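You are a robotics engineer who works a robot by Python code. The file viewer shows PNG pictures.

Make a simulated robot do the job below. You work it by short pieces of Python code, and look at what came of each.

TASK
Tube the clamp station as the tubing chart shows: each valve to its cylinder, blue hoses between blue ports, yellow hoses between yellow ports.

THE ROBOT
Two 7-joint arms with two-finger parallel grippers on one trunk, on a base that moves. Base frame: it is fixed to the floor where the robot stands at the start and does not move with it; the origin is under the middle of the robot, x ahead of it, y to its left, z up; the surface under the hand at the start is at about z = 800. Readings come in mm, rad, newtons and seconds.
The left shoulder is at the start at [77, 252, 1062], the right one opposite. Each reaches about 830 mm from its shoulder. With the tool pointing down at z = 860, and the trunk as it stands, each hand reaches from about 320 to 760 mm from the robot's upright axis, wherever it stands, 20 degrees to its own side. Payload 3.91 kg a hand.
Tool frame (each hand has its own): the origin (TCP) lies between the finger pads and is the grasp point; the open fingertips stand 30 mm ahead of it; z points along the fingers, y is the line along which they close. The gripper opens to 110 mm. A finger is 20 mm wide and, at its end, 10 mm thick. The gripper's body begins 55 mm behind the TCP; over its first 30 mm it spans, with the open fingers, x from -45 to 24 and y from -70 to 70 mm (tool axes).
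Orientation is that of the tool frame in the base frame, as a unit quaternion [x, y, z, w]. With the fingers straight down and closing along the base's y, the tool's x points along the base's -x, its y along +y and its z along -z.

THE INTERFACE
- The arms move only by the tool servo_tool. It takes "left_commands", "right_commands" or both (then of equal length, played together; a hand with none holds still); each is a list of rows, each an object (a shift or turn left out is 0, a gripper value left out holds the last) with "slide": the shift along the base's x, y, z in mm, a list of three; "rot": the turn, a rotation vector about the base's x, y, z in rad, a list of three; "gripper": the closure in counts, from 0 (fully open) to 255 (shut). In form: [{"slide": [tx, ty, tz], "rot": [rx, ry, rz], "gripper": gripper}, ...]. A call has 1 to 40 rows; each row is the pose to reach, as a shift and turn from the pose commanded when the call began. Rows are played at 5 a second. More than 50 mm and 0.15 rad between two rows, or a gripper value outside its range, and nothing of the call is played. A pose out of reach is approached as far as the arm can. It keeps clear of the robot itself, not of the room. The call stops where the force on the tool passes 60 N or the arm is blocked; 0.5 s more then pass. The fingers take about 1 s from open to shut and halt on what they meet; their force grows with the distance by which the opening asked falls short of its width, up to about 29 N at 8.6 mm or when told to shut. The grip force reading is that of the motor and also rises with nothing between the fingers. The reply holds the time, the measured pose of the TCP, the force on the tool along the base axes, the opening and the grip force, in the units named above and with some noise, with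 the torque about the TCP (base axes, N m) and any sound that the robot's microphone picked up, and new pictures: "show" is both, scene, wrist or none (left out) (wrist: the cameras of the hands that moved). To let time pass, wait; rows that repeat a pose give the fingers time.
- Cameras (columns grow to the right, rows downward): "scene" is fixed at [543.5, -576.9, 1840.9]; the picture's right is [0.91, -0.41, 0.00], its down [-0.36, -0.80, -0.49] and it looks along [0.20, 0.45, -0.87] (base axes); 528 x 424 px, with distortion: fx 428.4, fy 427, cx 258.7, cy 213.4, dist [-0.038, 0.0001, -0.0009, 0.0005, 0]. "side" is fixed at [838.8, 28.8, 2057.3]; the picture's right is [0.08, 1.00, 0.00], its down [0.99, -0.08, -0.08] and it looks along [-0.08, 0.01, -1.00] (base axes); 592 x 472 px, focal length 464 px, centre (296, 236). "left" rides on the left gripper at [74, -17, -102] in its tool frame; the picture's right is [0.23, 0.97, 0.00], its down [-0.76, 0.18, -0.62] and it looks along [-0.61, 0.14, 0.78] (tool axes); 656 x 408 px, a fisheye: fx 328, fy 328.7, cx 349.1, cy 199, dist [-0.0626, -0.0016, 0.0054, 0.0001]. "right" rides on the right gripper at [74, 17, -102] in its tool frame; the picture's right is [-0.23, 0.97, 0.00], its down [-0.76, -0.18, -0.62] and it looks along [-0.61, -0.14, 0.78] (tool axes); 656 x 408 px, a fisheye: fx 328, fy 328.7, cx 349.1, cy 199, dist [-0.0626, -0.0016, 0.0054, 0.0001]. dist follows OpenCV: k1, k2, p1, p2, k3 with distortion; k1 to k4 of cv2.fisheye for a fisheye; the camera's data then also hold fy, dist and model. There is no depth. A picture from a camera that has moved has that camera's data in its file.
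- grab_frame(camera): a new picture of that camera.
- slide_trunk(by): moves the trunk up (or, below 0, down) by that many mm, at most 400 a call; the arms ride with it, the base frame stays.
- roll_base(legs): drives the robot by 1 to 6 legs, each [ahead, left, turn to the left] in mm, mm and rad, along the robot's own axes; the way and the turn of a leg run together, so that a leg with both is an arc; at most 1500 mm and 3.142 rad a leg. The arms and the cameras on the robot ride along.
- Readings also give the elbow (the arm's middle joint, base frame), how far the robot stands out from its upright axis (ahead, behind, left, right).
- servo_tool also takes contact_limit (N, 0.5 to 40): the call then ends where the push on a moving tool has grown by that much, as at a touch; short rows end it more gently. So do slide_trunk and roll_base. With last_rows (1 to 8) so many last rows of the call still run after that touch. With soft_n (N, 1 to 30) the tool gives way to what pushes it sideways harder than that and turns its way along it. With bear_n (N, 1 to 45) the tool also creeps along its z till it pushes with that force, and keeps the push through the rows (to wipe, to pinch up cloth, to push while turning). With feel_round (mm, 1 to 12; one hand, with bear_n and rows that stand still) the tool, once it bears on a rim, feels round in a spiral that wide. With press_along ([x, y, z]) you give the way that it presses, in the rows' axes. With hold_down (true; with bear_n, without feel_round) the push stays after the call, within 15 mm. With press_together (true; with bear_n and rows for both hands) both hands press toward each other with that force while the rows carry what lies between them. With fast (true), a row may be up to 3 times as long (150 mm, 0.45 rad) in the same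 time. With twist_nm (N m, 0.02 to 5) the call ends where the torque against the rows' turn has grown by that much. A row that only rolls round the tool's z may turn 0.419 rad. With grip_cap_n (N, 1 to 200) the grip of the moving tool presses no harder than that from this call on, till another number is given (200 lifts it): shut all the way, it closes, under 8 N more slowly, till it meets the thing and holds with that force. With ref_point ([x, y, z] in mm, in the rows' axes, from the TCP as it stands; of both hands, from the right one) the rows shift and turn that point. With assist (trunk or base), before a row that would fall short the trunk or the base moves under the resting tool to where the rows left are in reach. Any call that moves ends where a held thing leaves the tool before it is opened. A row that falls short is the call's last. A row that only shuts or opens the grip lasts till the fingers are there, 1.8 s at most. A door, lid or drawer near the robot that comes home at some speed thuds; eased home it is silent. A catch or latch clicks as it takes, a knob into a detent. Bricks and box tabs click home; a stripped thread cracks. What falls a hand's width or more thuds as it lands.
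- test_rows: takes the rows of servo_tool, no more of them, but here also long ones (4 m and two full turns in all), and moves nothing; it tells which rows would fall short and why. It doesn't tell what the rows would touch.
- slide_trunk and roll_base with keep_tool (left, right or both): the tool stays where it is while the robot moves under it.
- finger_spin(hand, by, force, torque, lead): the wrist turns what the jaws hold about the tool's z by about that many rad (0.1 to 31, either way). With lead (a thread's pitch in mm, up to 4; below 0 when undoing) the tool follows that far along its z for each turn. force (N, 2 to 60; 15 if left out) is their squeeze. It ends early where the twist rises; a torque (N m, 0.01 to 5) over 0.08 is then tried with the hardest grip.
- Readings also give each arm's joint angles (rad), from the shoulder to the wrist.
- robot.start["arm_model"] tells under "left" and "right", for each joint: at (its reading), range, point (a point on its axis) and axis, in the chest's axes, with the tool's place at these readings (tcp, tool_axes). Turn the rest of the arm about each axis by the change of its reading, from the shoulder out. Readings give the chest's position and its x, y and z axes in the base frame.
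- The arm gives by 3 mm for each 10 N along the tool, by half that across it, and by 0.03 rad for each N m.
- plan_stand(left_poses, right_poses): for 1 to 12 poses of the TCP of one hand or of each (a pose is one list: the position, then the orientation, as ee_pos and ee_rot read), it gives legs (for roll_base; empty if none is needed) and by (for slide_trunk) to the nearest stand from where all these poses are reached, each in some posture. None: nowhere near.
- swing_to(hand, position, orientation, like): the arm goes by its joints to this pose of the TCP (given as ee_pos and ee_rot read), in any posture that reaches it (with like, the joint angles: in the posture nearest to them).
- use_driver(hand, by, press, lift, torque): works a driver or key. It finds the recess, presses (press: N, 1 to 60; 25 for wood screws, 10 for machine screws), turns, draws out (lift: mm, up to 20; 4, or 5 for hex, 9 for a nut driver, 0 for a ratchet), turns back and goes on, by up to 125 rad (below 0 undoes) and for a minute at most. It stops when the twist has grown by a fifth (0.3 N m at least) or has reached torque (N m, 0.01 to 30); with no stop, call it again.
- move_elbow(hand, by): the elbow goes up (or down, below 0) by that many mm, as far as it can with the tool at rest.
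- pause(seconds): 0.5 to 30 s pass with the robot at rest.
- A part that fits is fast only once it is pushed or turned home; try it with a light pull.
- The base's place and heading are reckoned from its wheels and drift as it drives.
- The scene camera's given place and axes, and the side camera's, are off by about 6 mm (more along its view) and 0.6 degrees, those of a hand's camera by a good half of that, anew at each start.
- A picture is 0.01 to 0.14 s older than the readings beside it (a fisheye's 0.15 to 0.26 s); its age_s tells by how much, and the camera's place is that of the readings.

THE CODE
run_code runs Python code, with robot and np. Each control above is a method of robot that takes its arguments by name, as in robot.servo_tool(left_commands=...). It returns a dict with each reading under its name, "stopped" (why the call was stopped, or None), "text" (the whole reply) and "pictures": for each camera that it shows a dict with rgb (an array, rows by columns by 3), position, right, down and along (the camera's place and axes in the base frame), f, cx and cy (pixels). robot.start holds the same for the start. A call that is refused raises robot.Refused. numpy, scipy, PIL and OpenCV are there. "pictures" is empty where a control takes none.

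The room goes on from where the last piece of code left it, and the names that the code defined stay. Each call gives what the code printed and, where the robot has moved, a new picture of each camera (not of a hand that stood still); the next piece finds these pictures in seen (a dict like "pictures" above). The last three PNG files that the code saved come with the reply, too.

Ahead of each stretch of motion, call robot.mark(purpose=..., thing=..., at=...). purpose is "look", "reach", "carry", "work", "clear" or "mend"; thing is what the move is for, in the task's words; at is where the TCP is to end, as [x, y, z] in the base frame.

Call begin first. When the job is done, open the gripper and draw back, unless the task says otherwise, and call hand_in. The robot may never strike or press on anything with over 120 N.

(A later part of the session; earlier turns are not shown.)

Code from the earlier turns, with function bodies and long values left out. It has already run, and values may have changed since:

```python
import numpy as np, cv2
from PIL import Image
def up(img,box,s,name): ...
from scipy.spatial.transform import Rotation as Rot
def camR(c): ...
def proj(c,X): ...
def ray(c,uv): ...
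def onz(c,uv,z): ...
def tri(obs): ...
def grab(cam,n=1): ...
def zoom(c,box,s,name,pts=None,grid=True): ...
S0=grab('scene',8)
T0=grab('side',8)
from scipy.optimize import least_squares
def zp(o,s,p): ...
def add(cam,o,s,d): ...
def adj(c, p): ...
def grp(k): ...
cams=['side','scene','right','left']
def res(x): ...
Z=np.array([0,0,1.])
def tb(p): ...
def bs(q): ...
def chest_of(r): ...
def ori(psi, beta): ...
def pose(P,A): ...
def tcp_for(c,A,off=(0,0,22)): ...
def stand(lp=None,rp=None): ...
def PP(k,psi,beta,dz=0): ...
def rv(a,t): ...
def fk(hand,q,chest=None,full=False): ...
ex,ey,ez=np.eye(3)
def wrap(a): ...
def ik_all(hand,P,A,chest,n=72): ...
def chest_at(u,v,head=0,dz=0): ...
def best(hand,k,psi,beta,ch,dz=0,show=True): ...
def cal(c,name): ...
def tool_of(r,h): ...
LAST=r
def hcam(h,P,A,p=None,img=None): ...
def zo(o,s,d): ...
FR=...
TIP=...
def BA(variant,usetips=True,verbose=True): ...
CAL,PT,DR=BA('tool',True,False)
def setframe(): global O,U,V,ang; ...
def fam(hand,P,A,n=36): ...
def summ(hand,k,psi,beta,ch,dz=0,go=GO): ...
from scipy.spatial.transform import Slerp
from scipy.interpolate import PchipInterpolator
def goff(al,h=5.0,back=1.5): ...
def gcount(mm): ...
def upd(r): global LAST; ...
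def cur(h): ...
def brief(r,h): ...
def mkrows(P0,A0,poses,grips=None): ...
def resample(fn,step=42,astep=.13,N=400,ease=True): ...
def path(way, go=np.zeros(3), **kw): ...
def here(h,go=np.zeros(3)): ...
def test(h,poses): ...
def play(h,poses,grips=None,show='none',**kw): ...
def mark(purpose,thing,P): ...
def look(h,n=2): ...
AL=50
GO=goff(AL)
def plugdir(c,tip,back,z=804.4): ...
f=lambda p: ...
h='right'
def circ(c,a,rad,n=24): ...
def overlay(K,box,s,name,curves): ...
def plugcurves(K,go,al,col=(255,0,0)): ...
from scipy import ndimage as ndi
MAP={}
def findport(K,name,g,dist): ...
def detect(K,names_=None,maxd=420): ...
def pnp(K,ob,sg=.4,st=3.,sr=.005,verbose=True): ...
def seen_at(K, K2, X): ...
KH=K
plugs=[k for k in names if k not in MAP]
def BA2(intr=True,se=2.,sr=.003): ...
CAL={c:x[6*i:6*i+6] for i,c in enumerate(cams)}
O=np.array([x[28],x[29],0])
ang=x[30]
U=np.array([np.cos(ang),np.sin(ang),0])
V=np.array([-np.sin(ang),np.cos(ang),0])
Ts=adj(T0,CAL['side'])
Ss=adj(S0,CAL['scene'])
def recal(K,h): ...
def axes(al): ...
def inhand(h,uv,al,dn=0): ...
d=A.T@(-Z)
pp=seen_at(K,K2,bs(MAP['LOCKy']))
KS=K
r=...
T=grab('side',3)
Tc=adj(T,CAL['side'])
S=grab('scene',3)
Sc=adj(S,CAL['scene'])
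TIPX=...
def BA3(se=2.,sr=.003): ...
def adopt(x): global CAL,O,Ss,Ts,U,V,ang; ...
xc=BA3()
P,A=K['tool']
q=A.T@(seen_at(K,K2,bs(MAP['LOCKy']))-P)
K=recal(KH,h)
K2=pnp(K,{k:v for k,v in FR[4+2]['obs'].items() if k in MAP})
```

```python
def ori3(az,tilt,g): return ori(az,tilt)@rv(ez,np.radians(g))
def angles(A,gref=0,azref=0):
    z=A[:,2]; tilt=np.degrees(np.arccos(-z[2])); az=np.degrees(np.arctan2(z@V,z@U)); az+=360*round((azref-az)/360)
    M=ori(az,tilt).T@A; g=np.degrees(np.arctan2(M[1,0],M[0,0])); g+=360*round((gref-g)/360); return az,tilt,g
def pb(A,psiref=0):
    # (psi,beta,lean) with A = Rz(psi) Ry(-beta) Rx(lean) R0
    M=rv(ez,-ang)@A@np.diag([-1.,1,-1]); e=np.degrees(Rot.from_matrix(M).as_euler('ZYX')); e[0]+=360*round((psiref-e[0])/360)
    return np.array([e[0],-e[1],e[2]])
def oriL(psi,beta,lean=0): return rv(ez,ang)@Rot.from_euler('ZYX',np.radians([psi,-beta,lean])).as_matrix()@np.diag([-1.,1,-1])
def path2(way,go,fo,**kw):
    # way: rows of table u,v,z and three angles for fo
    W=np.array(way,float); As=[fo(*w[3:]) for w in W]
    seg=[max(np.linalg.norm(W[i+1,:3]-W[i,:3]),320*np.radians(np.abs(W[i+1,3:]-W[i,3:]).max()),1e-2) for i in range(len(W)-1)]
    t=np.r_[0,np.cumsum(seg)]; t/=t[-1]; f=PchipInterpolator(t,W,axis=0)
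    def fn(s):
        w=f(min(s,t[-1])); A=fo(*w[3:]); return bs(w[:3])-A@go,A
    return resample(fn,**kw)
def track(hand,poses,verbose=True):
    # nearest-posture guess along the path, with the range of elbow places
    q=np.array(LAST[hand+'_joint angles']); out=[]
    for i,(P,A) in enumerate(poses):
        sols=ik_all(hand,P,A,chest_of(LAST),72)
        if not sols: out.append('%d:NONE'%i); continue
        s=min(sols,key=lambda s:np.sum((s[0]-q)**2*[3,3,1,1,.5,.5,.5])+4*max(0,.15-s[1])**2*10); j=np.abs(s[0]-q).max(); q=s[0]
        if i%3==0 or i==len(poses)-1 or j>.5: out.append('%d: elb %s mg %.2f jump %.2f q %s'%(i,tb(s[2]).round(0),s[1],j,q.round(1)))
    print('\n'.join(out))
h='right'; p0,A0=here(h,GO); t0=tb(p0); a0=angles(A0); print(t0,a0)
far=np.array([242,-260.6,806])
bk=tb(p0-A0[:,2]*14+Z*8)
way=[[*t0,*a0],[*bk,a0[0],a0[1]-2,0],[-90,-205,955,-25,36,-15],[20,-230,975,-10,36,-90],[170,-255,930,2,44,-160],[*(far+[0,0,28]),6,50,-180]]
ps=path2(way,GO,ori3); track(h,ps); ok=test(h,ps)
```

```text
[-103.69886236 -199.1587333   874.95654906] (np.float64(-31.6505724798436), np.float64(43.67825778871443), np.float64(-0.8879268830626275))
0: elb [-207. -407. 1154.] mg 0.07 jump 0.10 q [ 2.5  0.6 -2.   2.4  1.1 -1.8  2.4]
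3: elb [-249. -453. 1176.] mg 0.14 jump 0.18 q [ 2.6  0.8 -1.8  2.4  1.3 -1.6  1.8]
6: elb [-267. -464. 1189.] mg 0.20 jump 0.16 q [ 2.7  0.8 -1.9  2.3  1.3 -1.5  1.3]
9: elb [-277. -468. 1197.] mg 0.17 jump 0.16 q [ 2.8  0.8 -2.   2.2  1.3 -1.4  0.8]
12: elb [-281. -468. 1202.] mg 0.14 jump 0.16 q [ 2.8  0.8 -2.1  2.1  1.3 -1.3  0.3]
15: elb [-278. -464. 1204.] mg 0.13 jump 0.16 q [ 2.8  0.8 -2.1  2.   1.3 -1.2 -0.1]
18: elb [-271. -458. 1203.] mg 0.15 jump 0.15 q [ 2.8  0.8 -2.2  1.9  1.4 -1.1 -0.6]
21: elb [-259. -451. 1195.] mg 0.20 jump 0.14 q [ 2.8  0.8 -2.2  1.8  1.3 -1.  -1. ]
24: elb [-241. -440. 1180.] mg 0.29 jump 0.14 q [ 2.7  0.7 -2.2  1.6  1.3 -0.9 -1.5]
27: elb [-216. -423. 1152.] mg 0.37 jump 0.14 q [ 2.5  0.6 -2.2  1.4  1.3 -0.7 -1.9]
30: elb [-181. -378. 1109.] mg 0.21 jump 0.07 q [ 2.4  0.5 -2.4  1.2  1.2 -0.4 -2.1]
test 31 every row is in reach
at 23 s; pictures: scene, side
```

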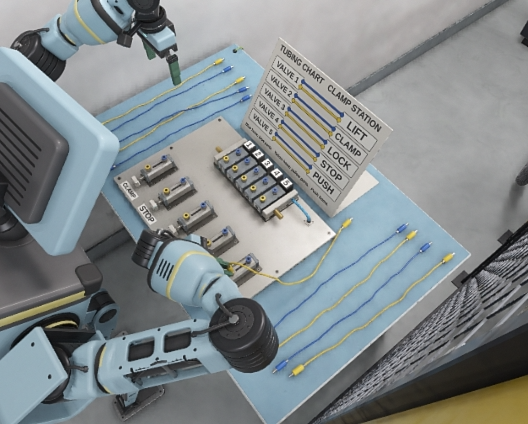

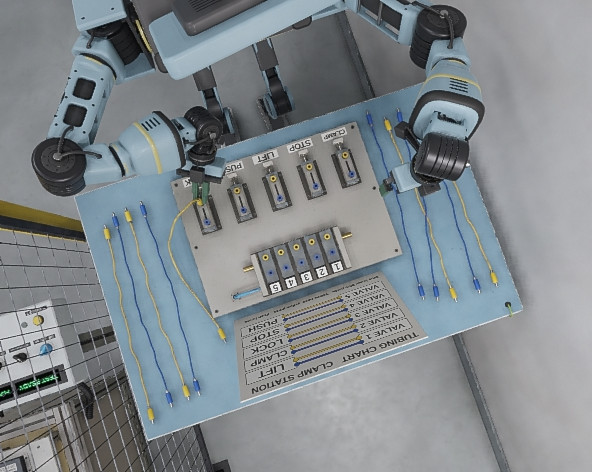

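```python
def boxpts(x0,x1,y0,y1,z0,z1,d=7):
    g=[np.linspace(a,b,max(2,int(np.ceil((b-a)/d))+1)) for a,b in ((x0,x1),(y0,y1),(z0,z1))]
    X=np.stack(np.meshgrid(*g,indexing='ij'),-1); m=np.zeros(X.shape[:3],bool); m[[0,-1]]=1; m[:,[0,-1]]=1; m[:,:,[0,-1]]=1
    return X[m]
def handpts(hand,w):
    s=1 if hand=='left' else -1; g=w/2
    fing=np.vstack([boxpts(-10,10,g,g+10,8,30,4),boxpts(-10,10,-g-10,-g,8,30,4),boxpts(-11,11,g,g+17,-55,8,5),boxpts(-11,11,-g-17,-g,-55,8,5)])
    body=np.vstack([boxpts(-45,24,-68,68,-85,-55),boxpts(-45,30,-62,62,-125,-85),boxpts(-62,-40,-22,22,-140,-90)])
    sp=np.random.RandomState(0).randn(300,3); sp/=np.linalg.norm(sp,axis=1)[:,None]
    cam=np.array([80,-18*s,-110])+sp*22; wrist=np.array([0,0,-190])+sp*62
    return {'fing':fing,'body':body,'cam':cam,'wrist':wrist}
DONE=['LOCKy']
def dbox(Q,lo,hi):
    d=np.maximum(np.array(lo)-Q,Q-np.array(hi)); return np.linalg.norm(np.maximum(d,0),axis=1)+np.minimum(d.max(1),0)
def obst(Q,skip=()):
    o={'table':dbox(Q,(-240,-530,760),(442,530,800)),'plate':dbox(Q,(-190,-265,800),(190,265,811)),'wall':562-Q[:,1],'fence':dbox(Q,(-200,-640,0),(900,-560,2000)),
       'valves':dbox(Q,(60,-122,800),(186,122,856)),'coils':dbox(Q,(150,-105,800),(186,105,868)),'supply':dbox(Q,(135,-195,800),(160,-115,842)),'muffler':dbox(Q,(85,-145,800),(100,145,835))}
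    o['cyl']=np.min([dbox(Q,(-155,v-17,800),(-25,v+17,848)) for v in (-200,-100,0,100,200)],0)
    e1=np.array([150,0,258.]); L=np.linalg.norm(e1); e1/=L; e3=np.array([e1[2],0,-e1[0]]); R_=Q-[220,0,800]
    o['chart']=np.minimum(dbox(np.stack([R_@e1,Q[:,1],R_@e3],1),(0,-221,0),(L,201,6)),dbox(Q,(220,-221,800),(370,201,806)))
    for nm,sel,top in (('ports',[k for k in MAP if k[0]!='s'],0),('plugs',DONE,32)):
        ds=[]
        for k in sel:
            if k in skip: continue
            q=MAP[k]; dr=np.hypot(Q[:,0]-q[0],Q[:,1]-q[1])-7; dz=Q[:,2]-q[2]-top
            ds.append(np.hypot(np.maximum(dr,0),np.maximum(dz,0))+np.minimum(np.maximum(dr,dz),0))
        if ds: o[nm]=np.min(ds,0)
    return o
def clear(hand,poses,w,skip=(),lim=22):
    H=handpts(hand,w); out={}; B=np.array([U,V,Z])
    for i,(P,A) in enumerate(poses):
        for part,X in H.items():
            Q=(P+X@A.T-O)@B.T
            for k,d in obst(Q,skip).items():
                m=d.min()
                if m<lim and m<out.get((part,k),(1e9,))[0]: out[(part,k)]=(round(float(m),1),i)
    print('clearance',out); return out
clear(h,ps,28,skip=['LOCKy'])
mark('clear','yellow hose in LOCK yellow port',ps[1][0])
r=upd(robot.servo_tool(right_commands=[{'gripper':gcount(28)}])); brief(r,h)
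mark('reach','yellow hose, far plug',tcp_for(bs(far),ps[-1][1],GO))
r=play(h,ps)
K=look(h); zoom(K,(250,60,470,280),5,'a.png',proj(K,[bs(far)]))
```

```text
clearance {('fing', 'chart'): (14.5, 30), ('body', 'supply'): (16.1, 30)}
t 24.0 stop: None | tcp [-122.2 -187.4  891.8] F [0.2, -0.4, -0.4] [-1.78, 0.54, -1.77] w 28.4 gf 0.1 elb [-201. -402. 1141.] q [ 2.48  0.59 -2.02  2.43  1.03 -1.76  2.38] chest z 1068.1
   >> right joints allow a turn about the tool's z of: [0.698, -5.585]
t 30.7 stop: None | tcp [ 223.4 -263.   857.2] F [-0.2, -0.4, -0.4]  w 28.4 gf 0.2 elb [-186. -397. 1080.] q [ 2.26  0.57 -2.08  1.16  1.13 -0.49 -2.2 ] chest z 1069.7
   >> right joints allow a turn about the tool's z of: [6.283, -1.047]
   err [-1.  -0.9  1.7] [ 0.001 -0.001  0.003]
at 31 s; pictures: scene, right, side, a.png
```

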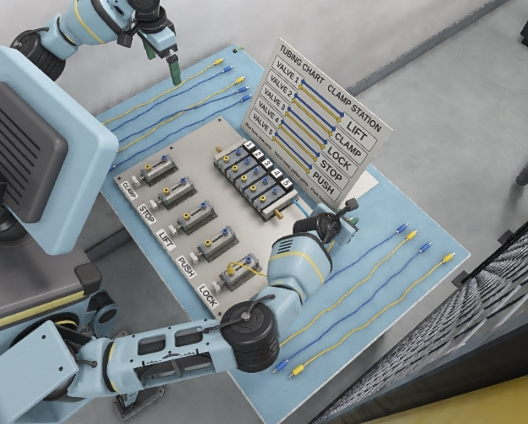

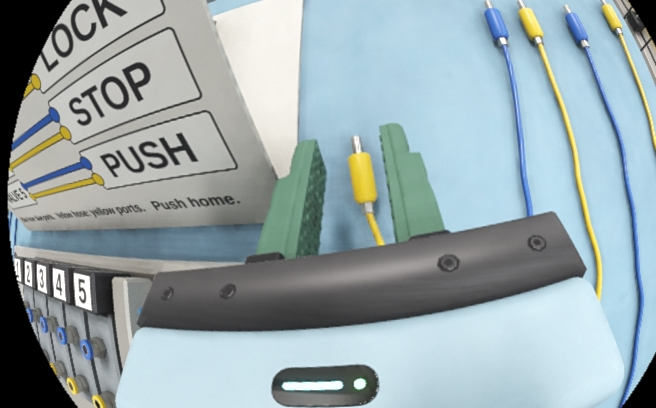

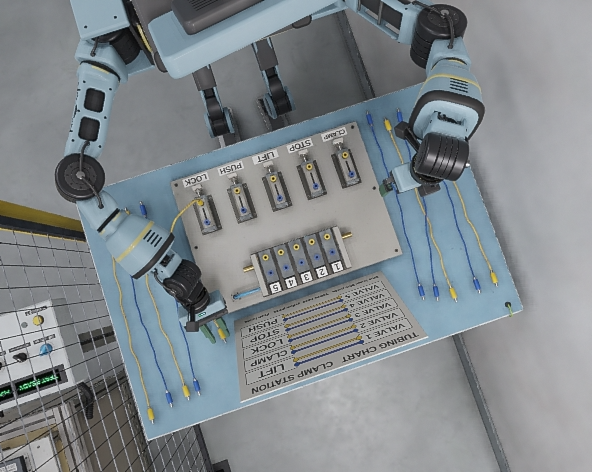

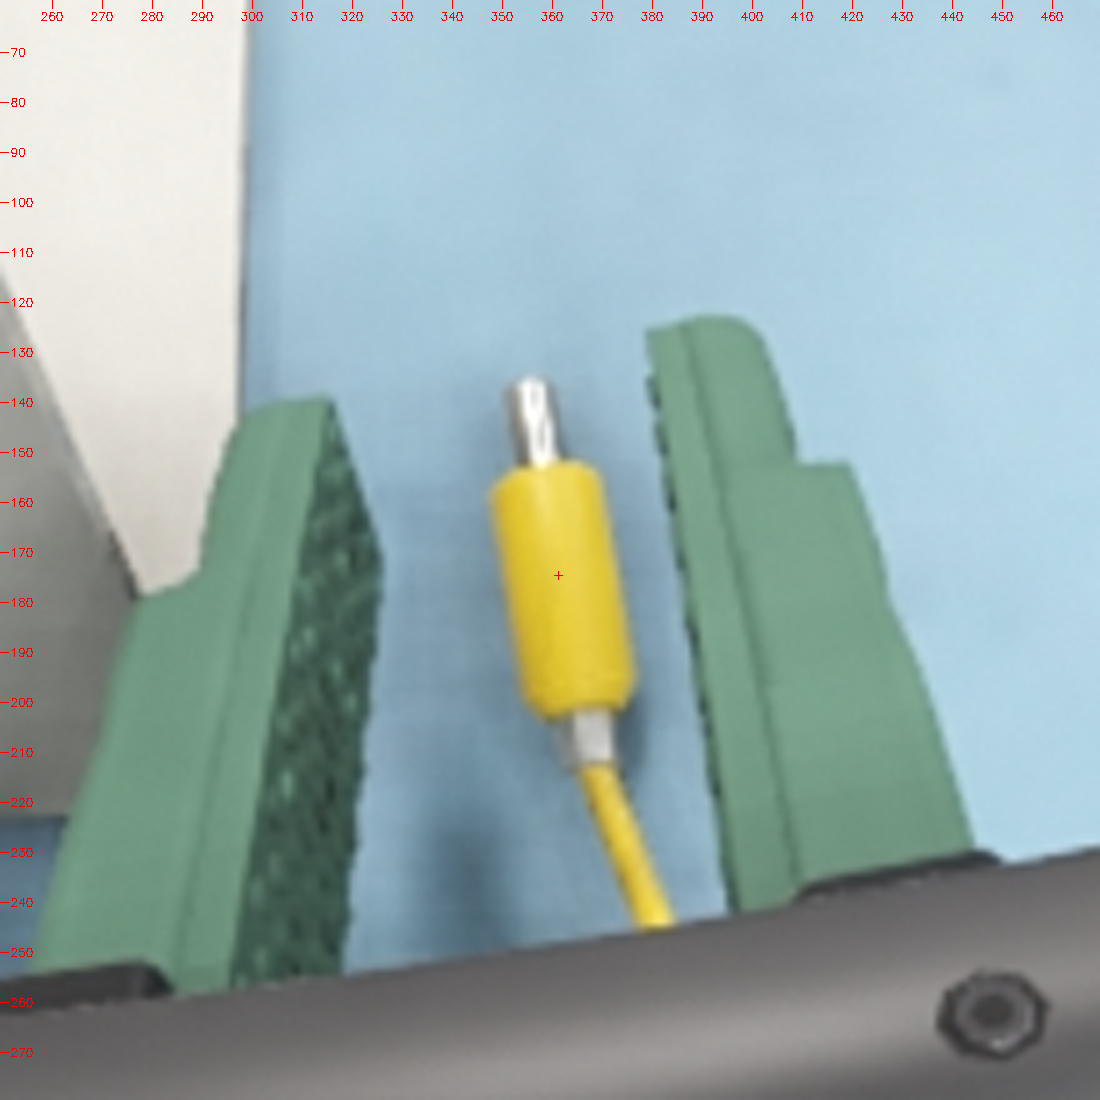

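```python
def colmask(img,col):
    f=img.astype(np.float32); r_,g_,b_=f[...,0],f[...,1],f[...,2]
    return ((np.minimum(r_,g_)-b_)/(r_+g_+b_+30)>.09) if col=='y' else ((b_-g_)/(r_+g_+b_+30)>.115)
def findplug(K,guess,col,dirguess,z=806.,R=45):
    # top-down resample round the guess at 4 px/mm
    s=4; g=np.arange(-R*s,R*s+1)/s; uu,vv=np.meshgrid(g,g,indexing='ij')
    X=O+np.outer(uu.ravel()+guess[0],U)+np.outer(vv.ravel()+guess[1],V)+Z*z
    uv=proj(K,X).reshape(*uu.shape,2).astype(np.float32)
    im=cv2.remap(K['rgb'],uv[...,0],uv[...,1],cv2.INTER_CUBIC); m=colmask(im,col)
    m=ndi.binary_fill_holes(m)
    m=cv2.morphologyEx(m.astype(np.uint8),cv2.MORPH_OPEN,cv2.getStructuringElement(cv2.MORPH_ELLIPSE,(31,31)))
    lab,n=ndi.label(m); c=[]
    for j in range(1,n+1):
        a=lab==j; p=np.stack([uu[a],vv[a]],1); c.append((np.linalg.norm(p.mean(0)),p))
    p=min(c,key=lambda t:t[0])[1]; mu=p.mean(0); w,e=np.linalg.eigh(np.cov(p.T)); d=e[:,1]
    a=np.degrees(np.arctan2(d[1],d[0])); a+=180*round((dirguess-a)/180)
    d=np.array([np.cos(np.radians(a)),np.sin(np.radians(a))])
    # direction from the mid line between the two flanks
    t=(p-mu)@d; l=(p-mu)@[-d[1],d[0]]; ts=np.arange(-7,8,1.); mid=[(l[abs(t-x)<.3].max()+l[abs(t-x)<.3].min())/2 for x in ts]
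    a2=a+np.degrees(np.arctan(np.polyfit(ts,mid,1)[0]))
    print('plug at',(mu+guess[:2]).round(1),'dir %.1f / %.1f'%(a,a2),'len %.1f wid %.1f'%(np.ptp(t),np.ptp(l)))
    return np.array([*(mu+guess[:2]),z]),(a+a2)/2
def pick(h,c,d,thing,al=50,back=1.0):
    # c: plug centre (table frame), d: way the stem points (deg)
    go=goff(al); A=ori3(d,al,180); dv=np.array([np.cos(np.radians(d)),np.sin(np.radians(d)),0])
    c=bs(np.array(c)-dv*back); p0,A0=here(h,go); P1=c-A@go; P0=cur(h)[0]; H=p0[2]-c[2]
    sl=Slerp([0,1],Rot.from_matrix([A0,A])); ps=[]
    hs=list(np.linspace(H,5,max(2,int(np.ceil((H-5)/5))+1))[1:])
    for i,z in enumerate(hs):
        f=min(1,(i+1)/max(1,len(hs)-2)); Ai=sl(f).as_matrix(); p=p0+(c-p0)*f; p[2]=c[2]+z; ps.append((p-Ai@go,Ai))
    ps+=[(P1+Z*z,A) for z in (2,0,-2,-4,-6,-5.3)]
    rows=mkrows(P0,A0,ps); rows.append(dict(rows[-1],gripper=255))
    mark('reach',thing,P1)
    r=upd(robot.servo_tool(**{h+'_commands':rows},contact_limit=3,last_rows=2)); brief(r,h)
    print('grasp at',tb(here(h,go)[0]).round(1))
    return r
c,d=findplug(K,far,'y',6)
r=pick(h,c,d,'yellow hose, far plug')
K=look(h); overlay(K,(290,90,420,250),6,'a.png',plugcurves(K,GO-axes(AL)[0]*2,AL))
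```

```text
plug at [ 240.7 -261. ] dir 6.8 / 7.0 len 29.6 wid 13.0
t 33.7 stop: None | tcp [ 224.1 -262.   826.8] F [-0.4, -0.4, 0.8]  w 11.4 gf 29.3 elb [-181. -394. 1065.] q [ 2.24  0.55 -2.13  1.14  1.09 -0.44 -2.14] chest z 1062.8
   >> right joints allow a turn about the tool's z of: [6.283, -1.222]
   >> a touch in row 9; it went on from row 11
grasp at [ 241.6 -260.   805.4]
at 34 s; pictures: scene, right, side, a.png
```

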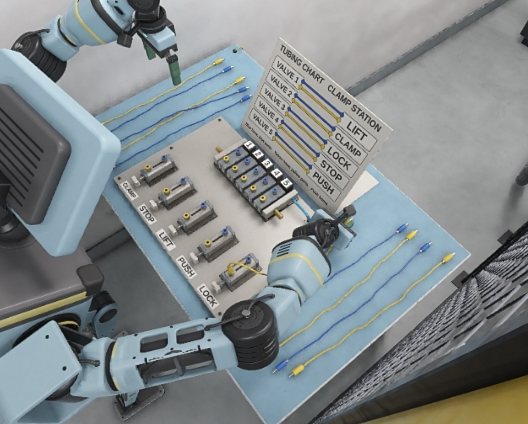

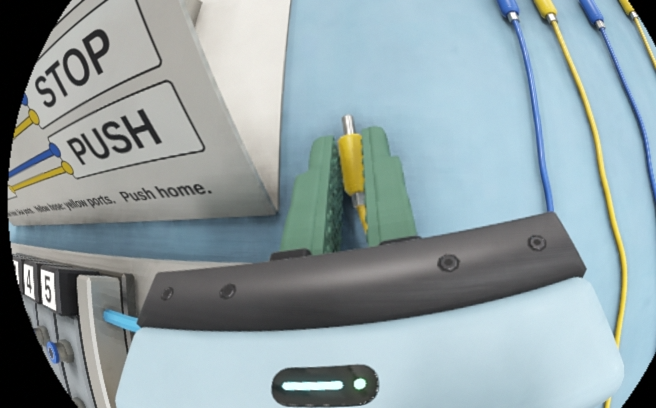

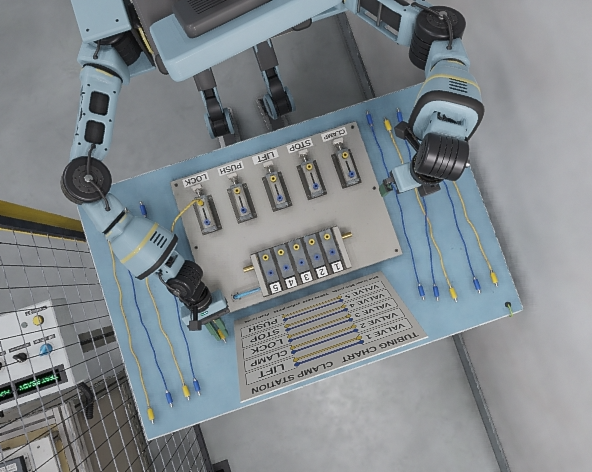

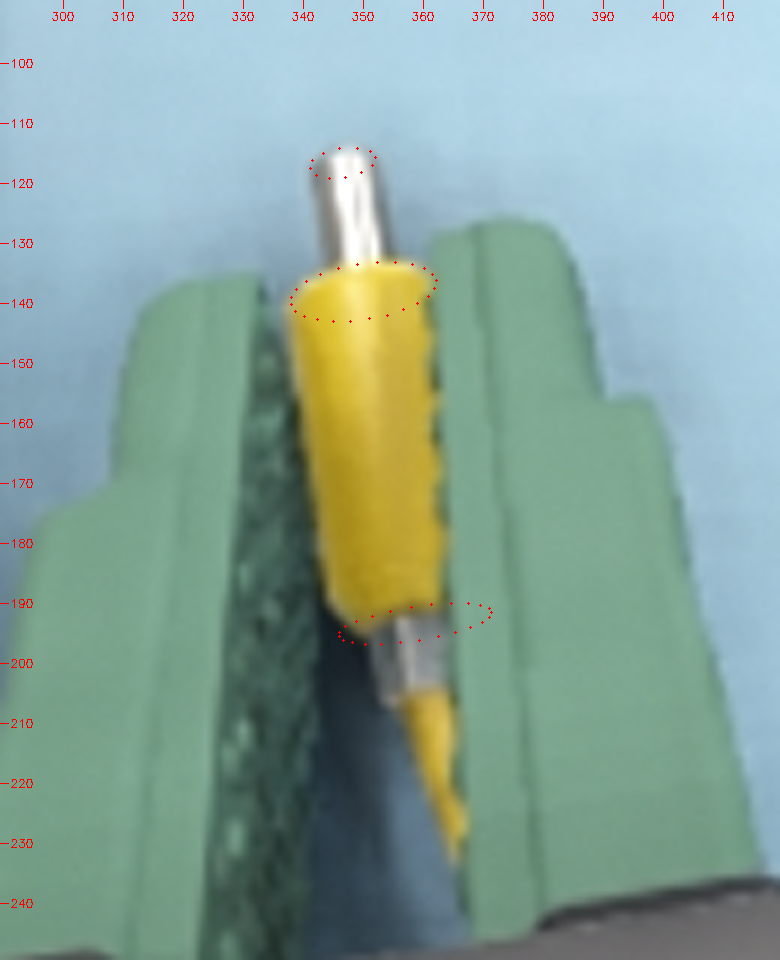

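```python
def start6(h,go,ref): p0,A0=here(h,go); return [*tb(p0),*pb(A0,ref)]
s0=start6(h,GO,187); print(np.round(s0,1))
q=MAP['3y']
way=[s0,[232,-262,850,185,-44,0],[150,-228,925,160,-15,0],[40,-115,940,115,18,0],[28,5,928,85,36,0],[q[0],q[1],q[2]+42,75,40,0],[q[0],q[1],q[2]+32,75,40,0]]
ps=path2(way,GO,oriL); track(h,ps); ok=test(h,ps); clear(h,ps,13)
```

```text
[ 241.6 -260.   805.4  186.4  -50.1   -0. ]
0: elb [-186. -398. 1073.] mg 0.50 jump 0.15 q [ 2.3  0.6 -2.1  1.2  1.2 -0.5 -2.3]
3: elb [-182. -382. 1110.] mg 0.60 jump 0.16 q [ 2.4  0.5 -1.9  1.1  1.5 -1.1 -2.4]
6: elb [-172. -350. 1122.] mg 0.57 jump 0.10 q [ 2.4  0.4 -1.8  1.   1.6 -1.4 -2.2]
9: elb [-170. -341. 1126.] mg 0.38 jump 0.12 q [ 2.4  0.4 -1.7  1.   1.8 -1.6 -1.9]
12: elb [-175. -356. 1127.] mg 0.40 jump 0.14 q [ 2.4  0.4 -1.7  1.1  2.  -1.6 -1.5]
15: elb [-176. -363. 1118.] mg 0.59 jump 0.14 q [ 2.4  0.5 -1.7  1.2  2.1 -1.4 -1.1]
18: elb [-172. -364. 1093.] mg 0.69 jump 0.16 q [ 2.3  0.5 -1.6  1.4  2.  -1.1 -0.6]
21: elb [-167. -357. 1072.] mg 0.75 jump 0.03 q [ 2.2  0.4 -1.7  1.3  2.  -0.9 -0.6]
test 22 every row is in reach
clearance {('fing', 'table'): (21.5, 0), ('body', 'supply'): (13.7, 0), ('fing', 'ports'): (20.7, 21)}
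at 34 s; pictures: scene, side
```

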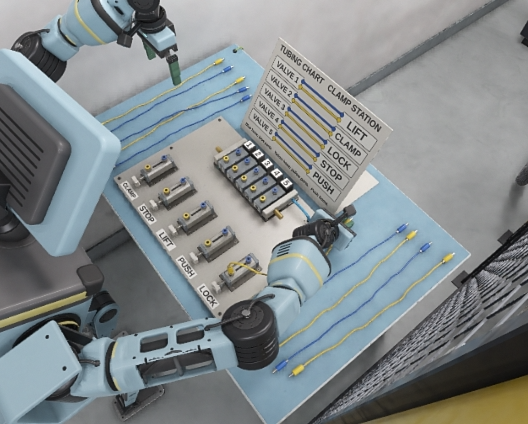

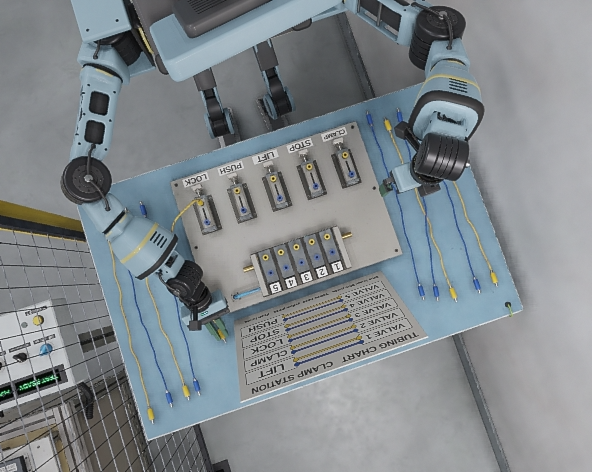

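```python
mark('carry','yellow hose to valve 3 yellow port',ps[-1][0]-Z*20)
r=play(h,ps)
def sight(h,name,extra={},box=(130,0,656,230),s=3):
    K=look(h,3); ob=detect(K); ob.update(extra)
    K2=pnp(K,ob) if len(ob) else K
    im=zoom(K,box,s,None,list(ob.values()))
    for k,q in MAP.items():
        X=bs(q)
        if (X-K2['position'])@K2['along']>30:
            p=(proj(K2,X)[0]-box[:2]+.5)*s; cv2.circle(im,(int(p[0]),int(p[1])),2,(0,255,0),-1)
    Image.fromarray(im).save('b.png'); zoom(K,(300,70,400,170),9,'a.png')
    return K,K2,ob
K,K2,ob=sight(h,'3y')
```

```text
t 38.6 stop: None | tcp [ 84.  -19.7 915. ] F [0.4, 0.4, -0.3]  w 11.6 gf 29.2 elb [-169. -346. 1122.] q [ 2.37  0.4  -1.96  1.31  2.3  -0.75 -0.7 ] chest z 1068.2
   >> right joints allow a turn about the tool's z of: [4.014, -2.443]
   err [ 1.3  1.4 -1. ] [ 0.007 -0.002  0.003]
pnp shift [-0.26 -1.69 -0.17] rot [ 0.003  -0.0015  0.001 ] {'LIFTb': [-0.0, 0.1], '3y': [-0.1, -0.0], '3b': [0.0, -0.1], '4y': [0.1, -0.1], '4b': [0.1, 0.1], '5b': [-0.1, 0.1]}
at 39 s; pictures: scene, right, side, b.png, a.png
```

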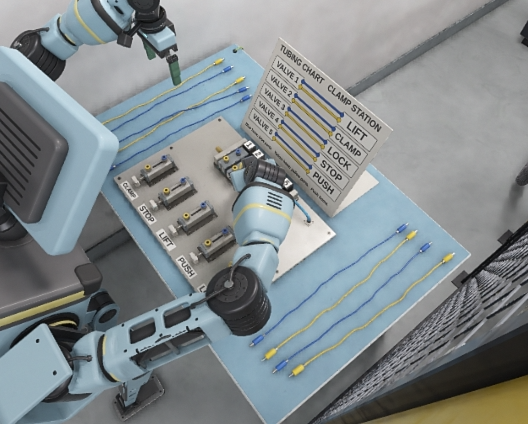

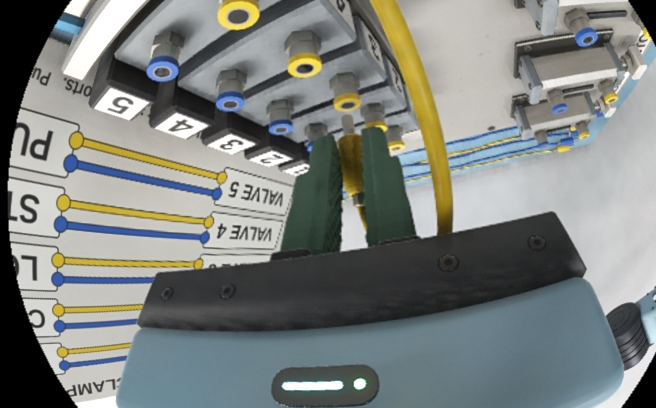

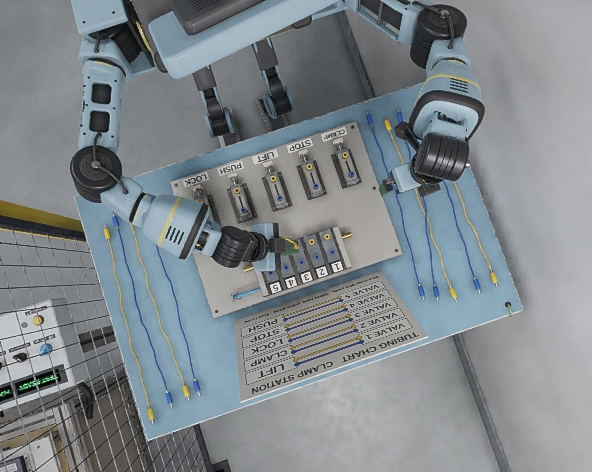

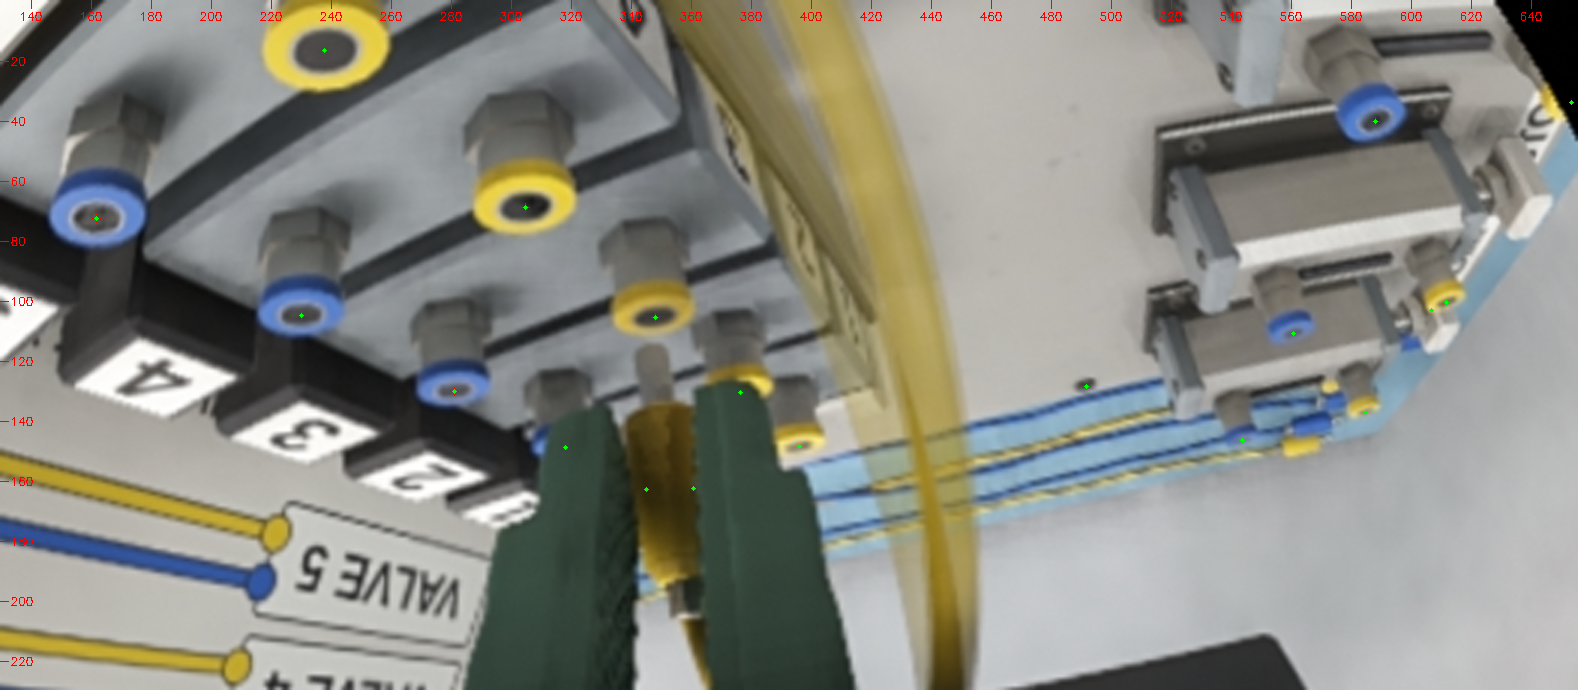

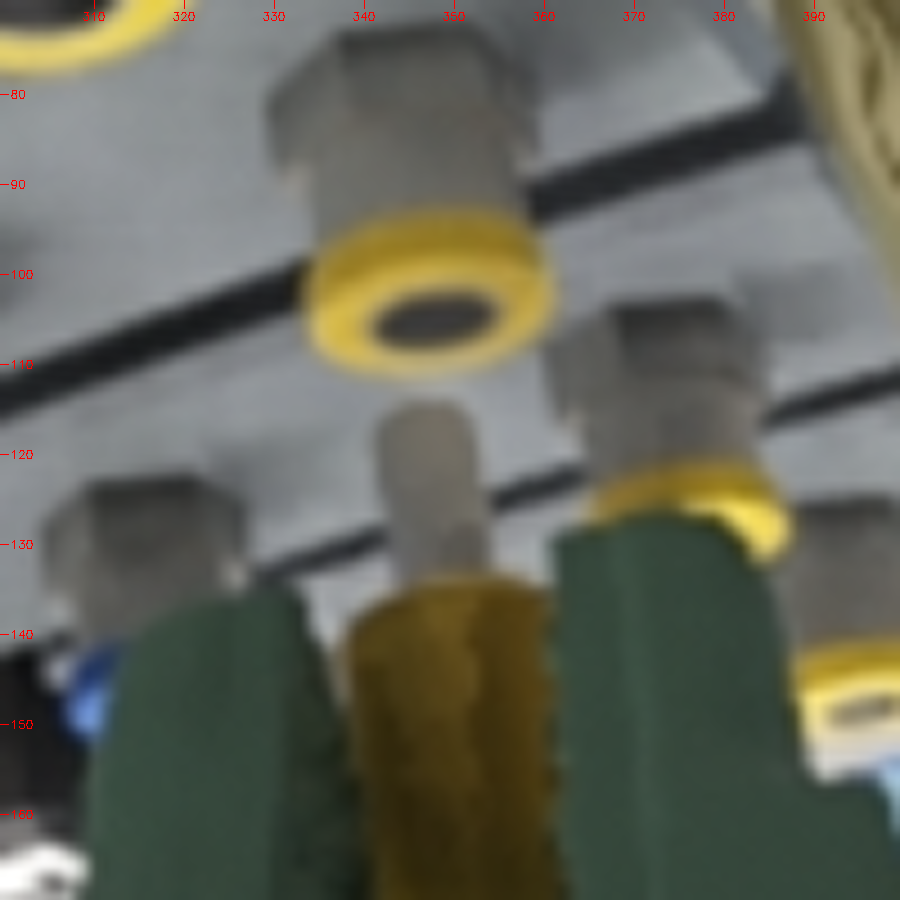

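```python
DN={'right':-0.8,'left':-0.8}
def aim(h,K,K2,name,tipuv,al=50,dn=None):
    port=seen_at(K,K2,bs(MAP[name])); tip=inhand(h,tipuv,al,DN[h] if dn is None else dn)
    d=tb(here(h,tip)[0])-tb(port); print('tip in tool',tip.round(2),'tip - port',d.round(2)); return port,tip
def push(h,port,tip,A,thing,lim=16):
    p0=here(h,tip)[0]; H=p0[2]-port[2]
    zs=[max(H-2.5,3),1.5]+[-1,-4,-7,-10,-13,-16,-18]
    ps=[(tcp_for(port+Z*d,A,tip),A) for d in zs]
    mark('work',thing,tcp_for(port-Z*12,A,tip))
    r=upd(robot.servo_tool(**{h+'_commands':mkrows(*cur(h),ps)},contact_limit=lim)); brief(r,h)
    print('tip - port',(tb(here(h,tip)[0])-tb(port)).round(2)); return r
port,tip=aim(h,K,K2,'3y',(346.9,116.7))
r=push(h,port,tip,cur(h)[1],'yellow hose into valve 3 yellow port',lim=12)
K=look(h,1); zoom(K,(300,70,400,210),7,'a.png')
```

```text
tip in tool [ 9.88  0.03 46.45] tip - port [1.59 0.1  6.16]
t 41.7 stop: stopped in row 9 (right hand): the force on the tool changed by as much as was asked; the commanded pose now lies on the row's line, as far along as the tool got | tcp [ 80.4 -20.4 900.9] F [1.8, 2.6, 0.4]  w 11.6 gf 28.5 elb [-167. -350. 1108.] q [ 2.34  0.42 -1.95  1.33  2.26 -0.71 -0.7 ] chest z 1068.1
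   >> right joints allow a turn about the tool's z of: [4.014, -2.443]
   >> stopped in row 9 (right hand): the force on the tool changed by as much as was asked; the commanded pose now lies on the row's line, as far along as the tool got
tip - port [-1.7  -0.15 -7.68]
at 42 s; pictures: scene, right, side, a.png
```

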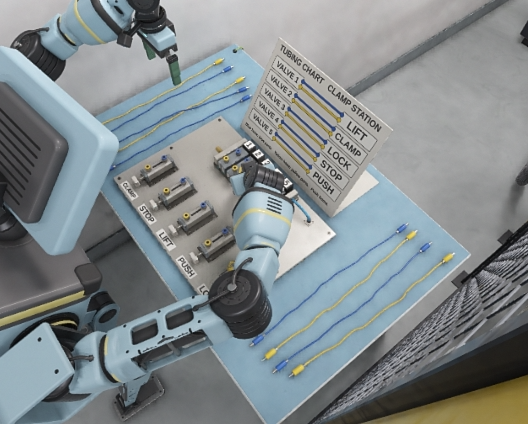

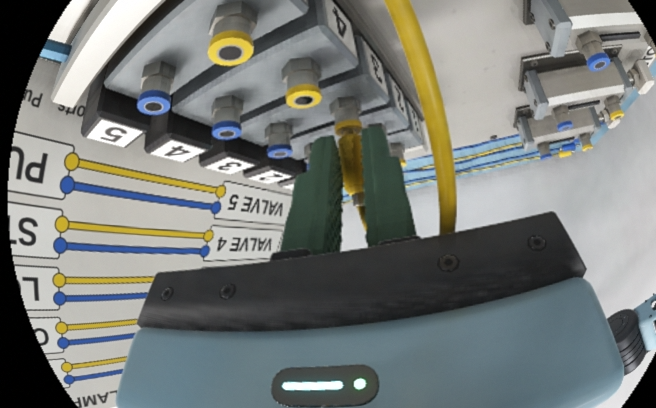

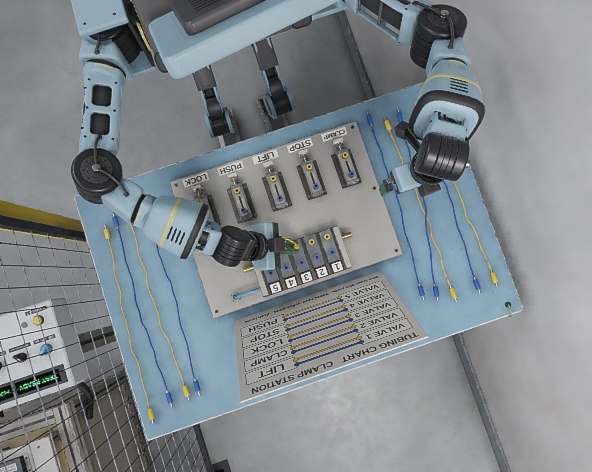

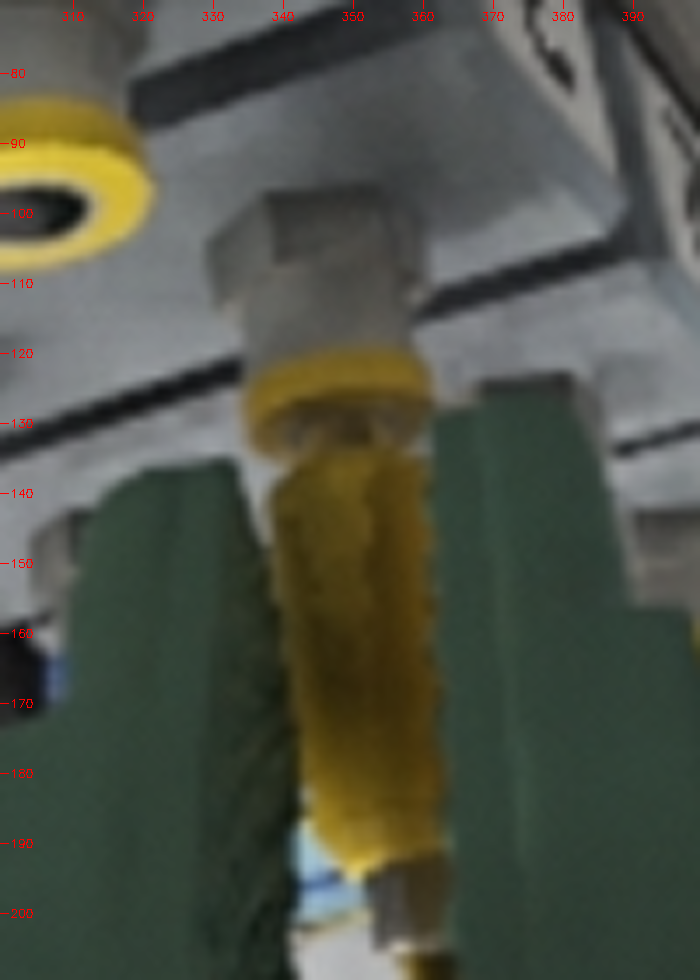

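```python
K2=pnp(K,detect(K,['4y','5y','3b','4b','5b','LIFTb'])); print('true tip - port',(tb(here(h,tip)[0])-tb(seen_at(K,K2,bs(MAP['3y'])))).round(2))
sh=0.5*U+0.3*V
rows=[{'slide':list(map(float,sh-Z*d))} for d in (2,4,6,8,10,12,14)]
r=upd(robot.servo_tool(right_commands=rows,contact_limit=22)); brief(r,h)
print('tip - port',(tb(here(h,tip)[0])-tb(port)).round(2))
K=look(h,1); zoom(K,(300,70,400,210),7,'a.png')
```

```text
pnp shift [ 1.82 -0.86 -1.14] rot [0.0024 0.0004 0.0019] {'LIFTb': [-0.1, 0.1], '3b': [0.1, -0.1], '4y': [0.1, -0.1], '4b': [0.0, 0.1], '5y': [-0.1, -0.0], '5b': [0.0, 0.0]}
true tip - port [ 0.13  0.89 -8.51]
t 43.3 stop: None | tcp [ 80.8 -19.1 896. ] F [1.2, 2.4, 14.5]  w 11.6 gf 28.8 elb [-171. -350. 1105.] q [ 2.32  0.42 -1.94  1.33  2.26 -0.71 -0.7 ] chest z 1069.1
   >> right joints allow a turn about the tool's z of: [4.014, -2.443]
   >> heard: snap
tip - port [ -1.16   1.27 -12.46]
at 43 s; pictures: scene, right, side, a.png
```

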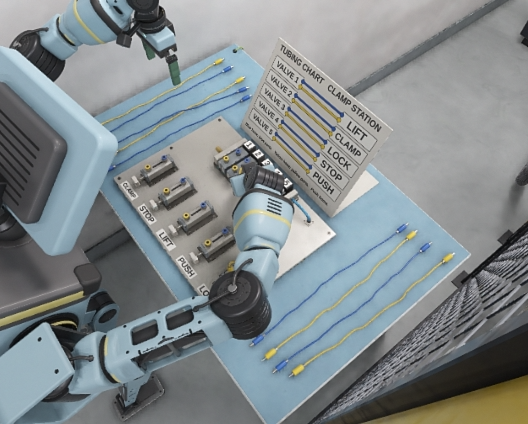

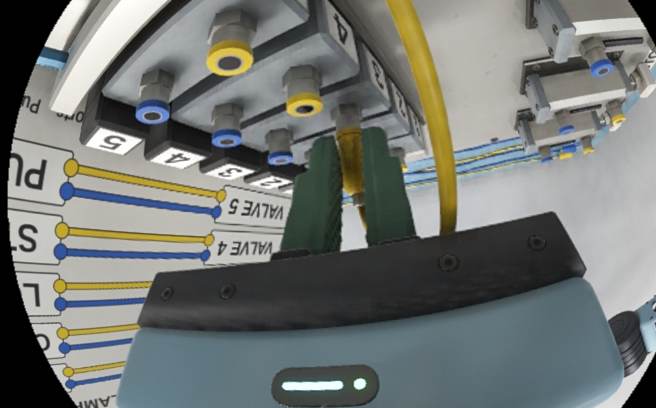

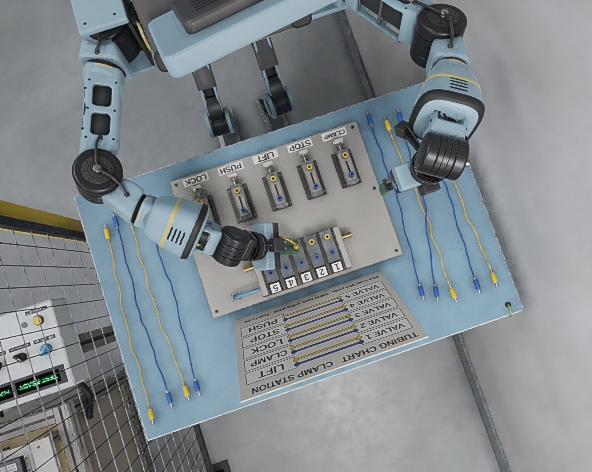

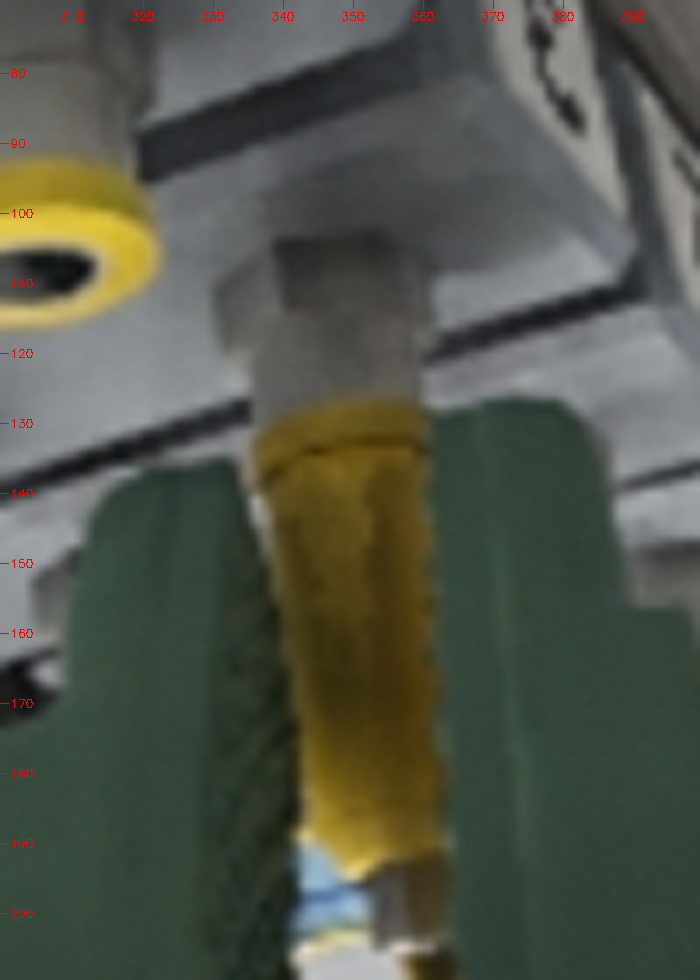

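```python
DONE.append('3y'); DN={'right':-0.3,'left':-0.3}
def pdir(tip,back,o=(90,175)):
    a=plugdir(Ts,zp(o,5,tip),zp(o,5,back),806)[0]; return a%360
DIR={'R2n':pdir((253,132),(277,211)),'R3n':pdir((178,163),(205,238)),'R4n':pdir((116,187),(140,269)),'R5n':pdir((74,249),(95,327))}; print(DIR)
mark('clear','yellow hose in valve 3 yellow port',cur(h)[0]-cur(h)[1][:,2]*55)
r=upd(robot.servo_tool(right_commands=[{'slide':[0,0,7]},{'slide':[0,0,7],'gripper':gcount(26)},{'slide':[0,0,7],'gripper':gcount(26)}])); brief(r,h)
s0=start6(h,GO,75); p0,A0=here(h,GO); bk=tb(p0-A0[:,2]*55); t=tb(PT['R2n']); d=DIR['R2n']-180
way=[s0,[*bk,*s0[3:]],[30,-130,975,55,25,0],[-100,-310,935,15,-25,0],[t[0],t[1],834,d,-50,0]]
ps=path2(way,GO,oriL); track(h,ps); ok=test(h,ps); clear(h,ps,28,skip=['3y'])
```

```text
{'R2n': np.float64(179.50839762078968), 'R3n': np.float64(182.47612851761636), 'R4n': np.float64(179.20266798673447), 'R5n': np.float64(178.0925132179608)}
t 44.2 stop: None | tcp [ 80.4 -20.3 893.2] F [0.3, -0.6, 0.2] [0.12, -0.25, 0.41] w 26.5 gf 0.0 elb [-170. -348. 1107.] q [ 2.33  0.41 -1.95  1.33  2.25 -0.72 -0.68] chest z 1068.9
   >> right joints allow a turn about the tool's z of: [4.014, -2.443]
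0: elb [-174. -363. 1107.] mg 0.64 jump 0.06 q [ 2.3  0.5 -1.9  1.4  2.2 -0.8 -0.6]
3: elb [-216. -426. 1145.] mg 0.49 jump 0.18 q [ 2.5  0.7 -1.8  1.6  2.  -1.  -0.3]
6: elb [-243. -448. 1171.] mg 0.35 jump 0.10 q [ 2.6  0.7 -1.9  1.7  1.9 -1.3  0.1]
9: elb [-257. -460. 1179.] mg 0.29 jump 0.09 q [ 2.7  0.8 -1.9  1.8  1.9 -1.5  0.3]
12: elb [-262. -467. 1176.] mg 0.27 jump 0.06 q [ 2.7  0.8 -2.   1.7  2.  -1.7  0.4]
15: elb [-258. -473. 1154.] mg 0.14 jump 0.05 q [ 2.6  0.8 -2.2  1.6  2.2 -1.9  0.5]
18: elb [-237. -465. 1115.] mg 0.14 jump 0.05 q [ 2.5  0.8 -2.3  1.4  2.3 -1.9  0.4]
test 19 every row is in reach
clearance {('fing', 'ports'): (19.0, 0)}
at 44 s; pictures: scene, right, side
```

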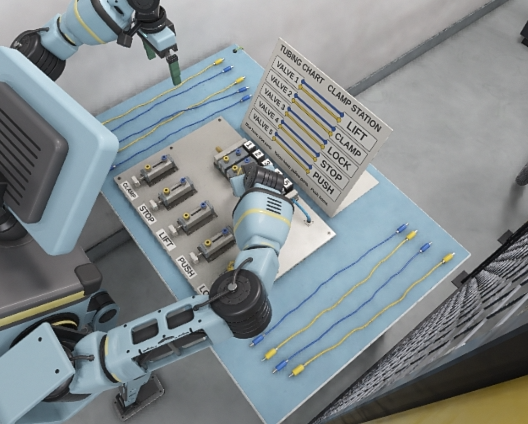

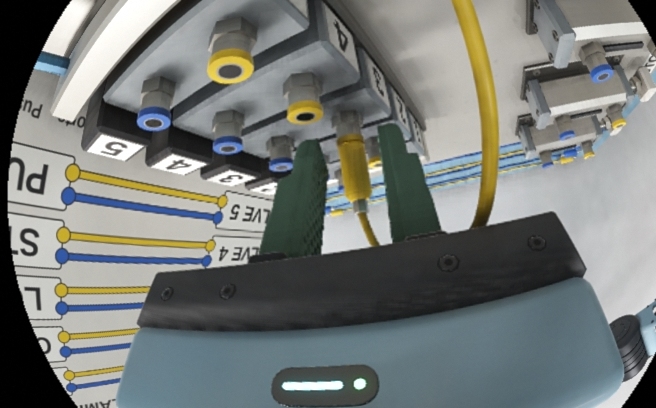

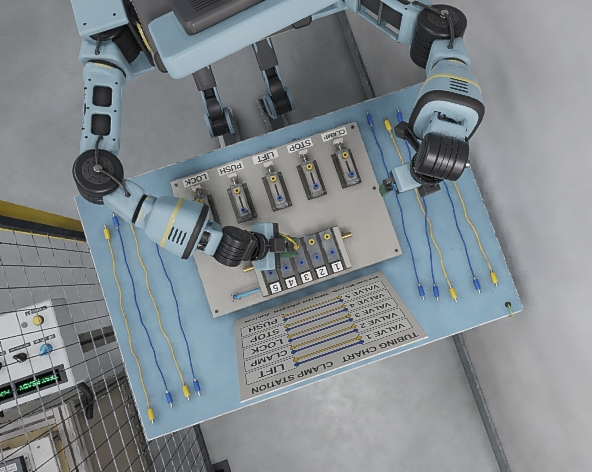

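```python
bk=tb(p0-A0[:,2]*90)
ps=path2([s0,[*bk,*s0[3:]]],GO,oriL,step=30)
r=play(h,ps)
S=grab('scene',1); T=grab('side',1); zoom(T,(150,170,370,330),5,'a.png')
```

```text
t 45.7 stop: None | tcp [ 62.4 -76.7 964.2] F [-0.2, 0.1, 0.7]  w 26.5 gf 0.0 elb [-198. -400. 1143.] q [ 2.49  0.58 -1.94  1.46  2.3  -0.83 -0.68] chest z 1064.5
   >> right joints allow a turn about the tool's z of: [4.014, -2.443]
   err [-2.4 -1.   2.3] [ 0. -0.  0.]
at 46 s; pictures: scene, right, side, a.png
```

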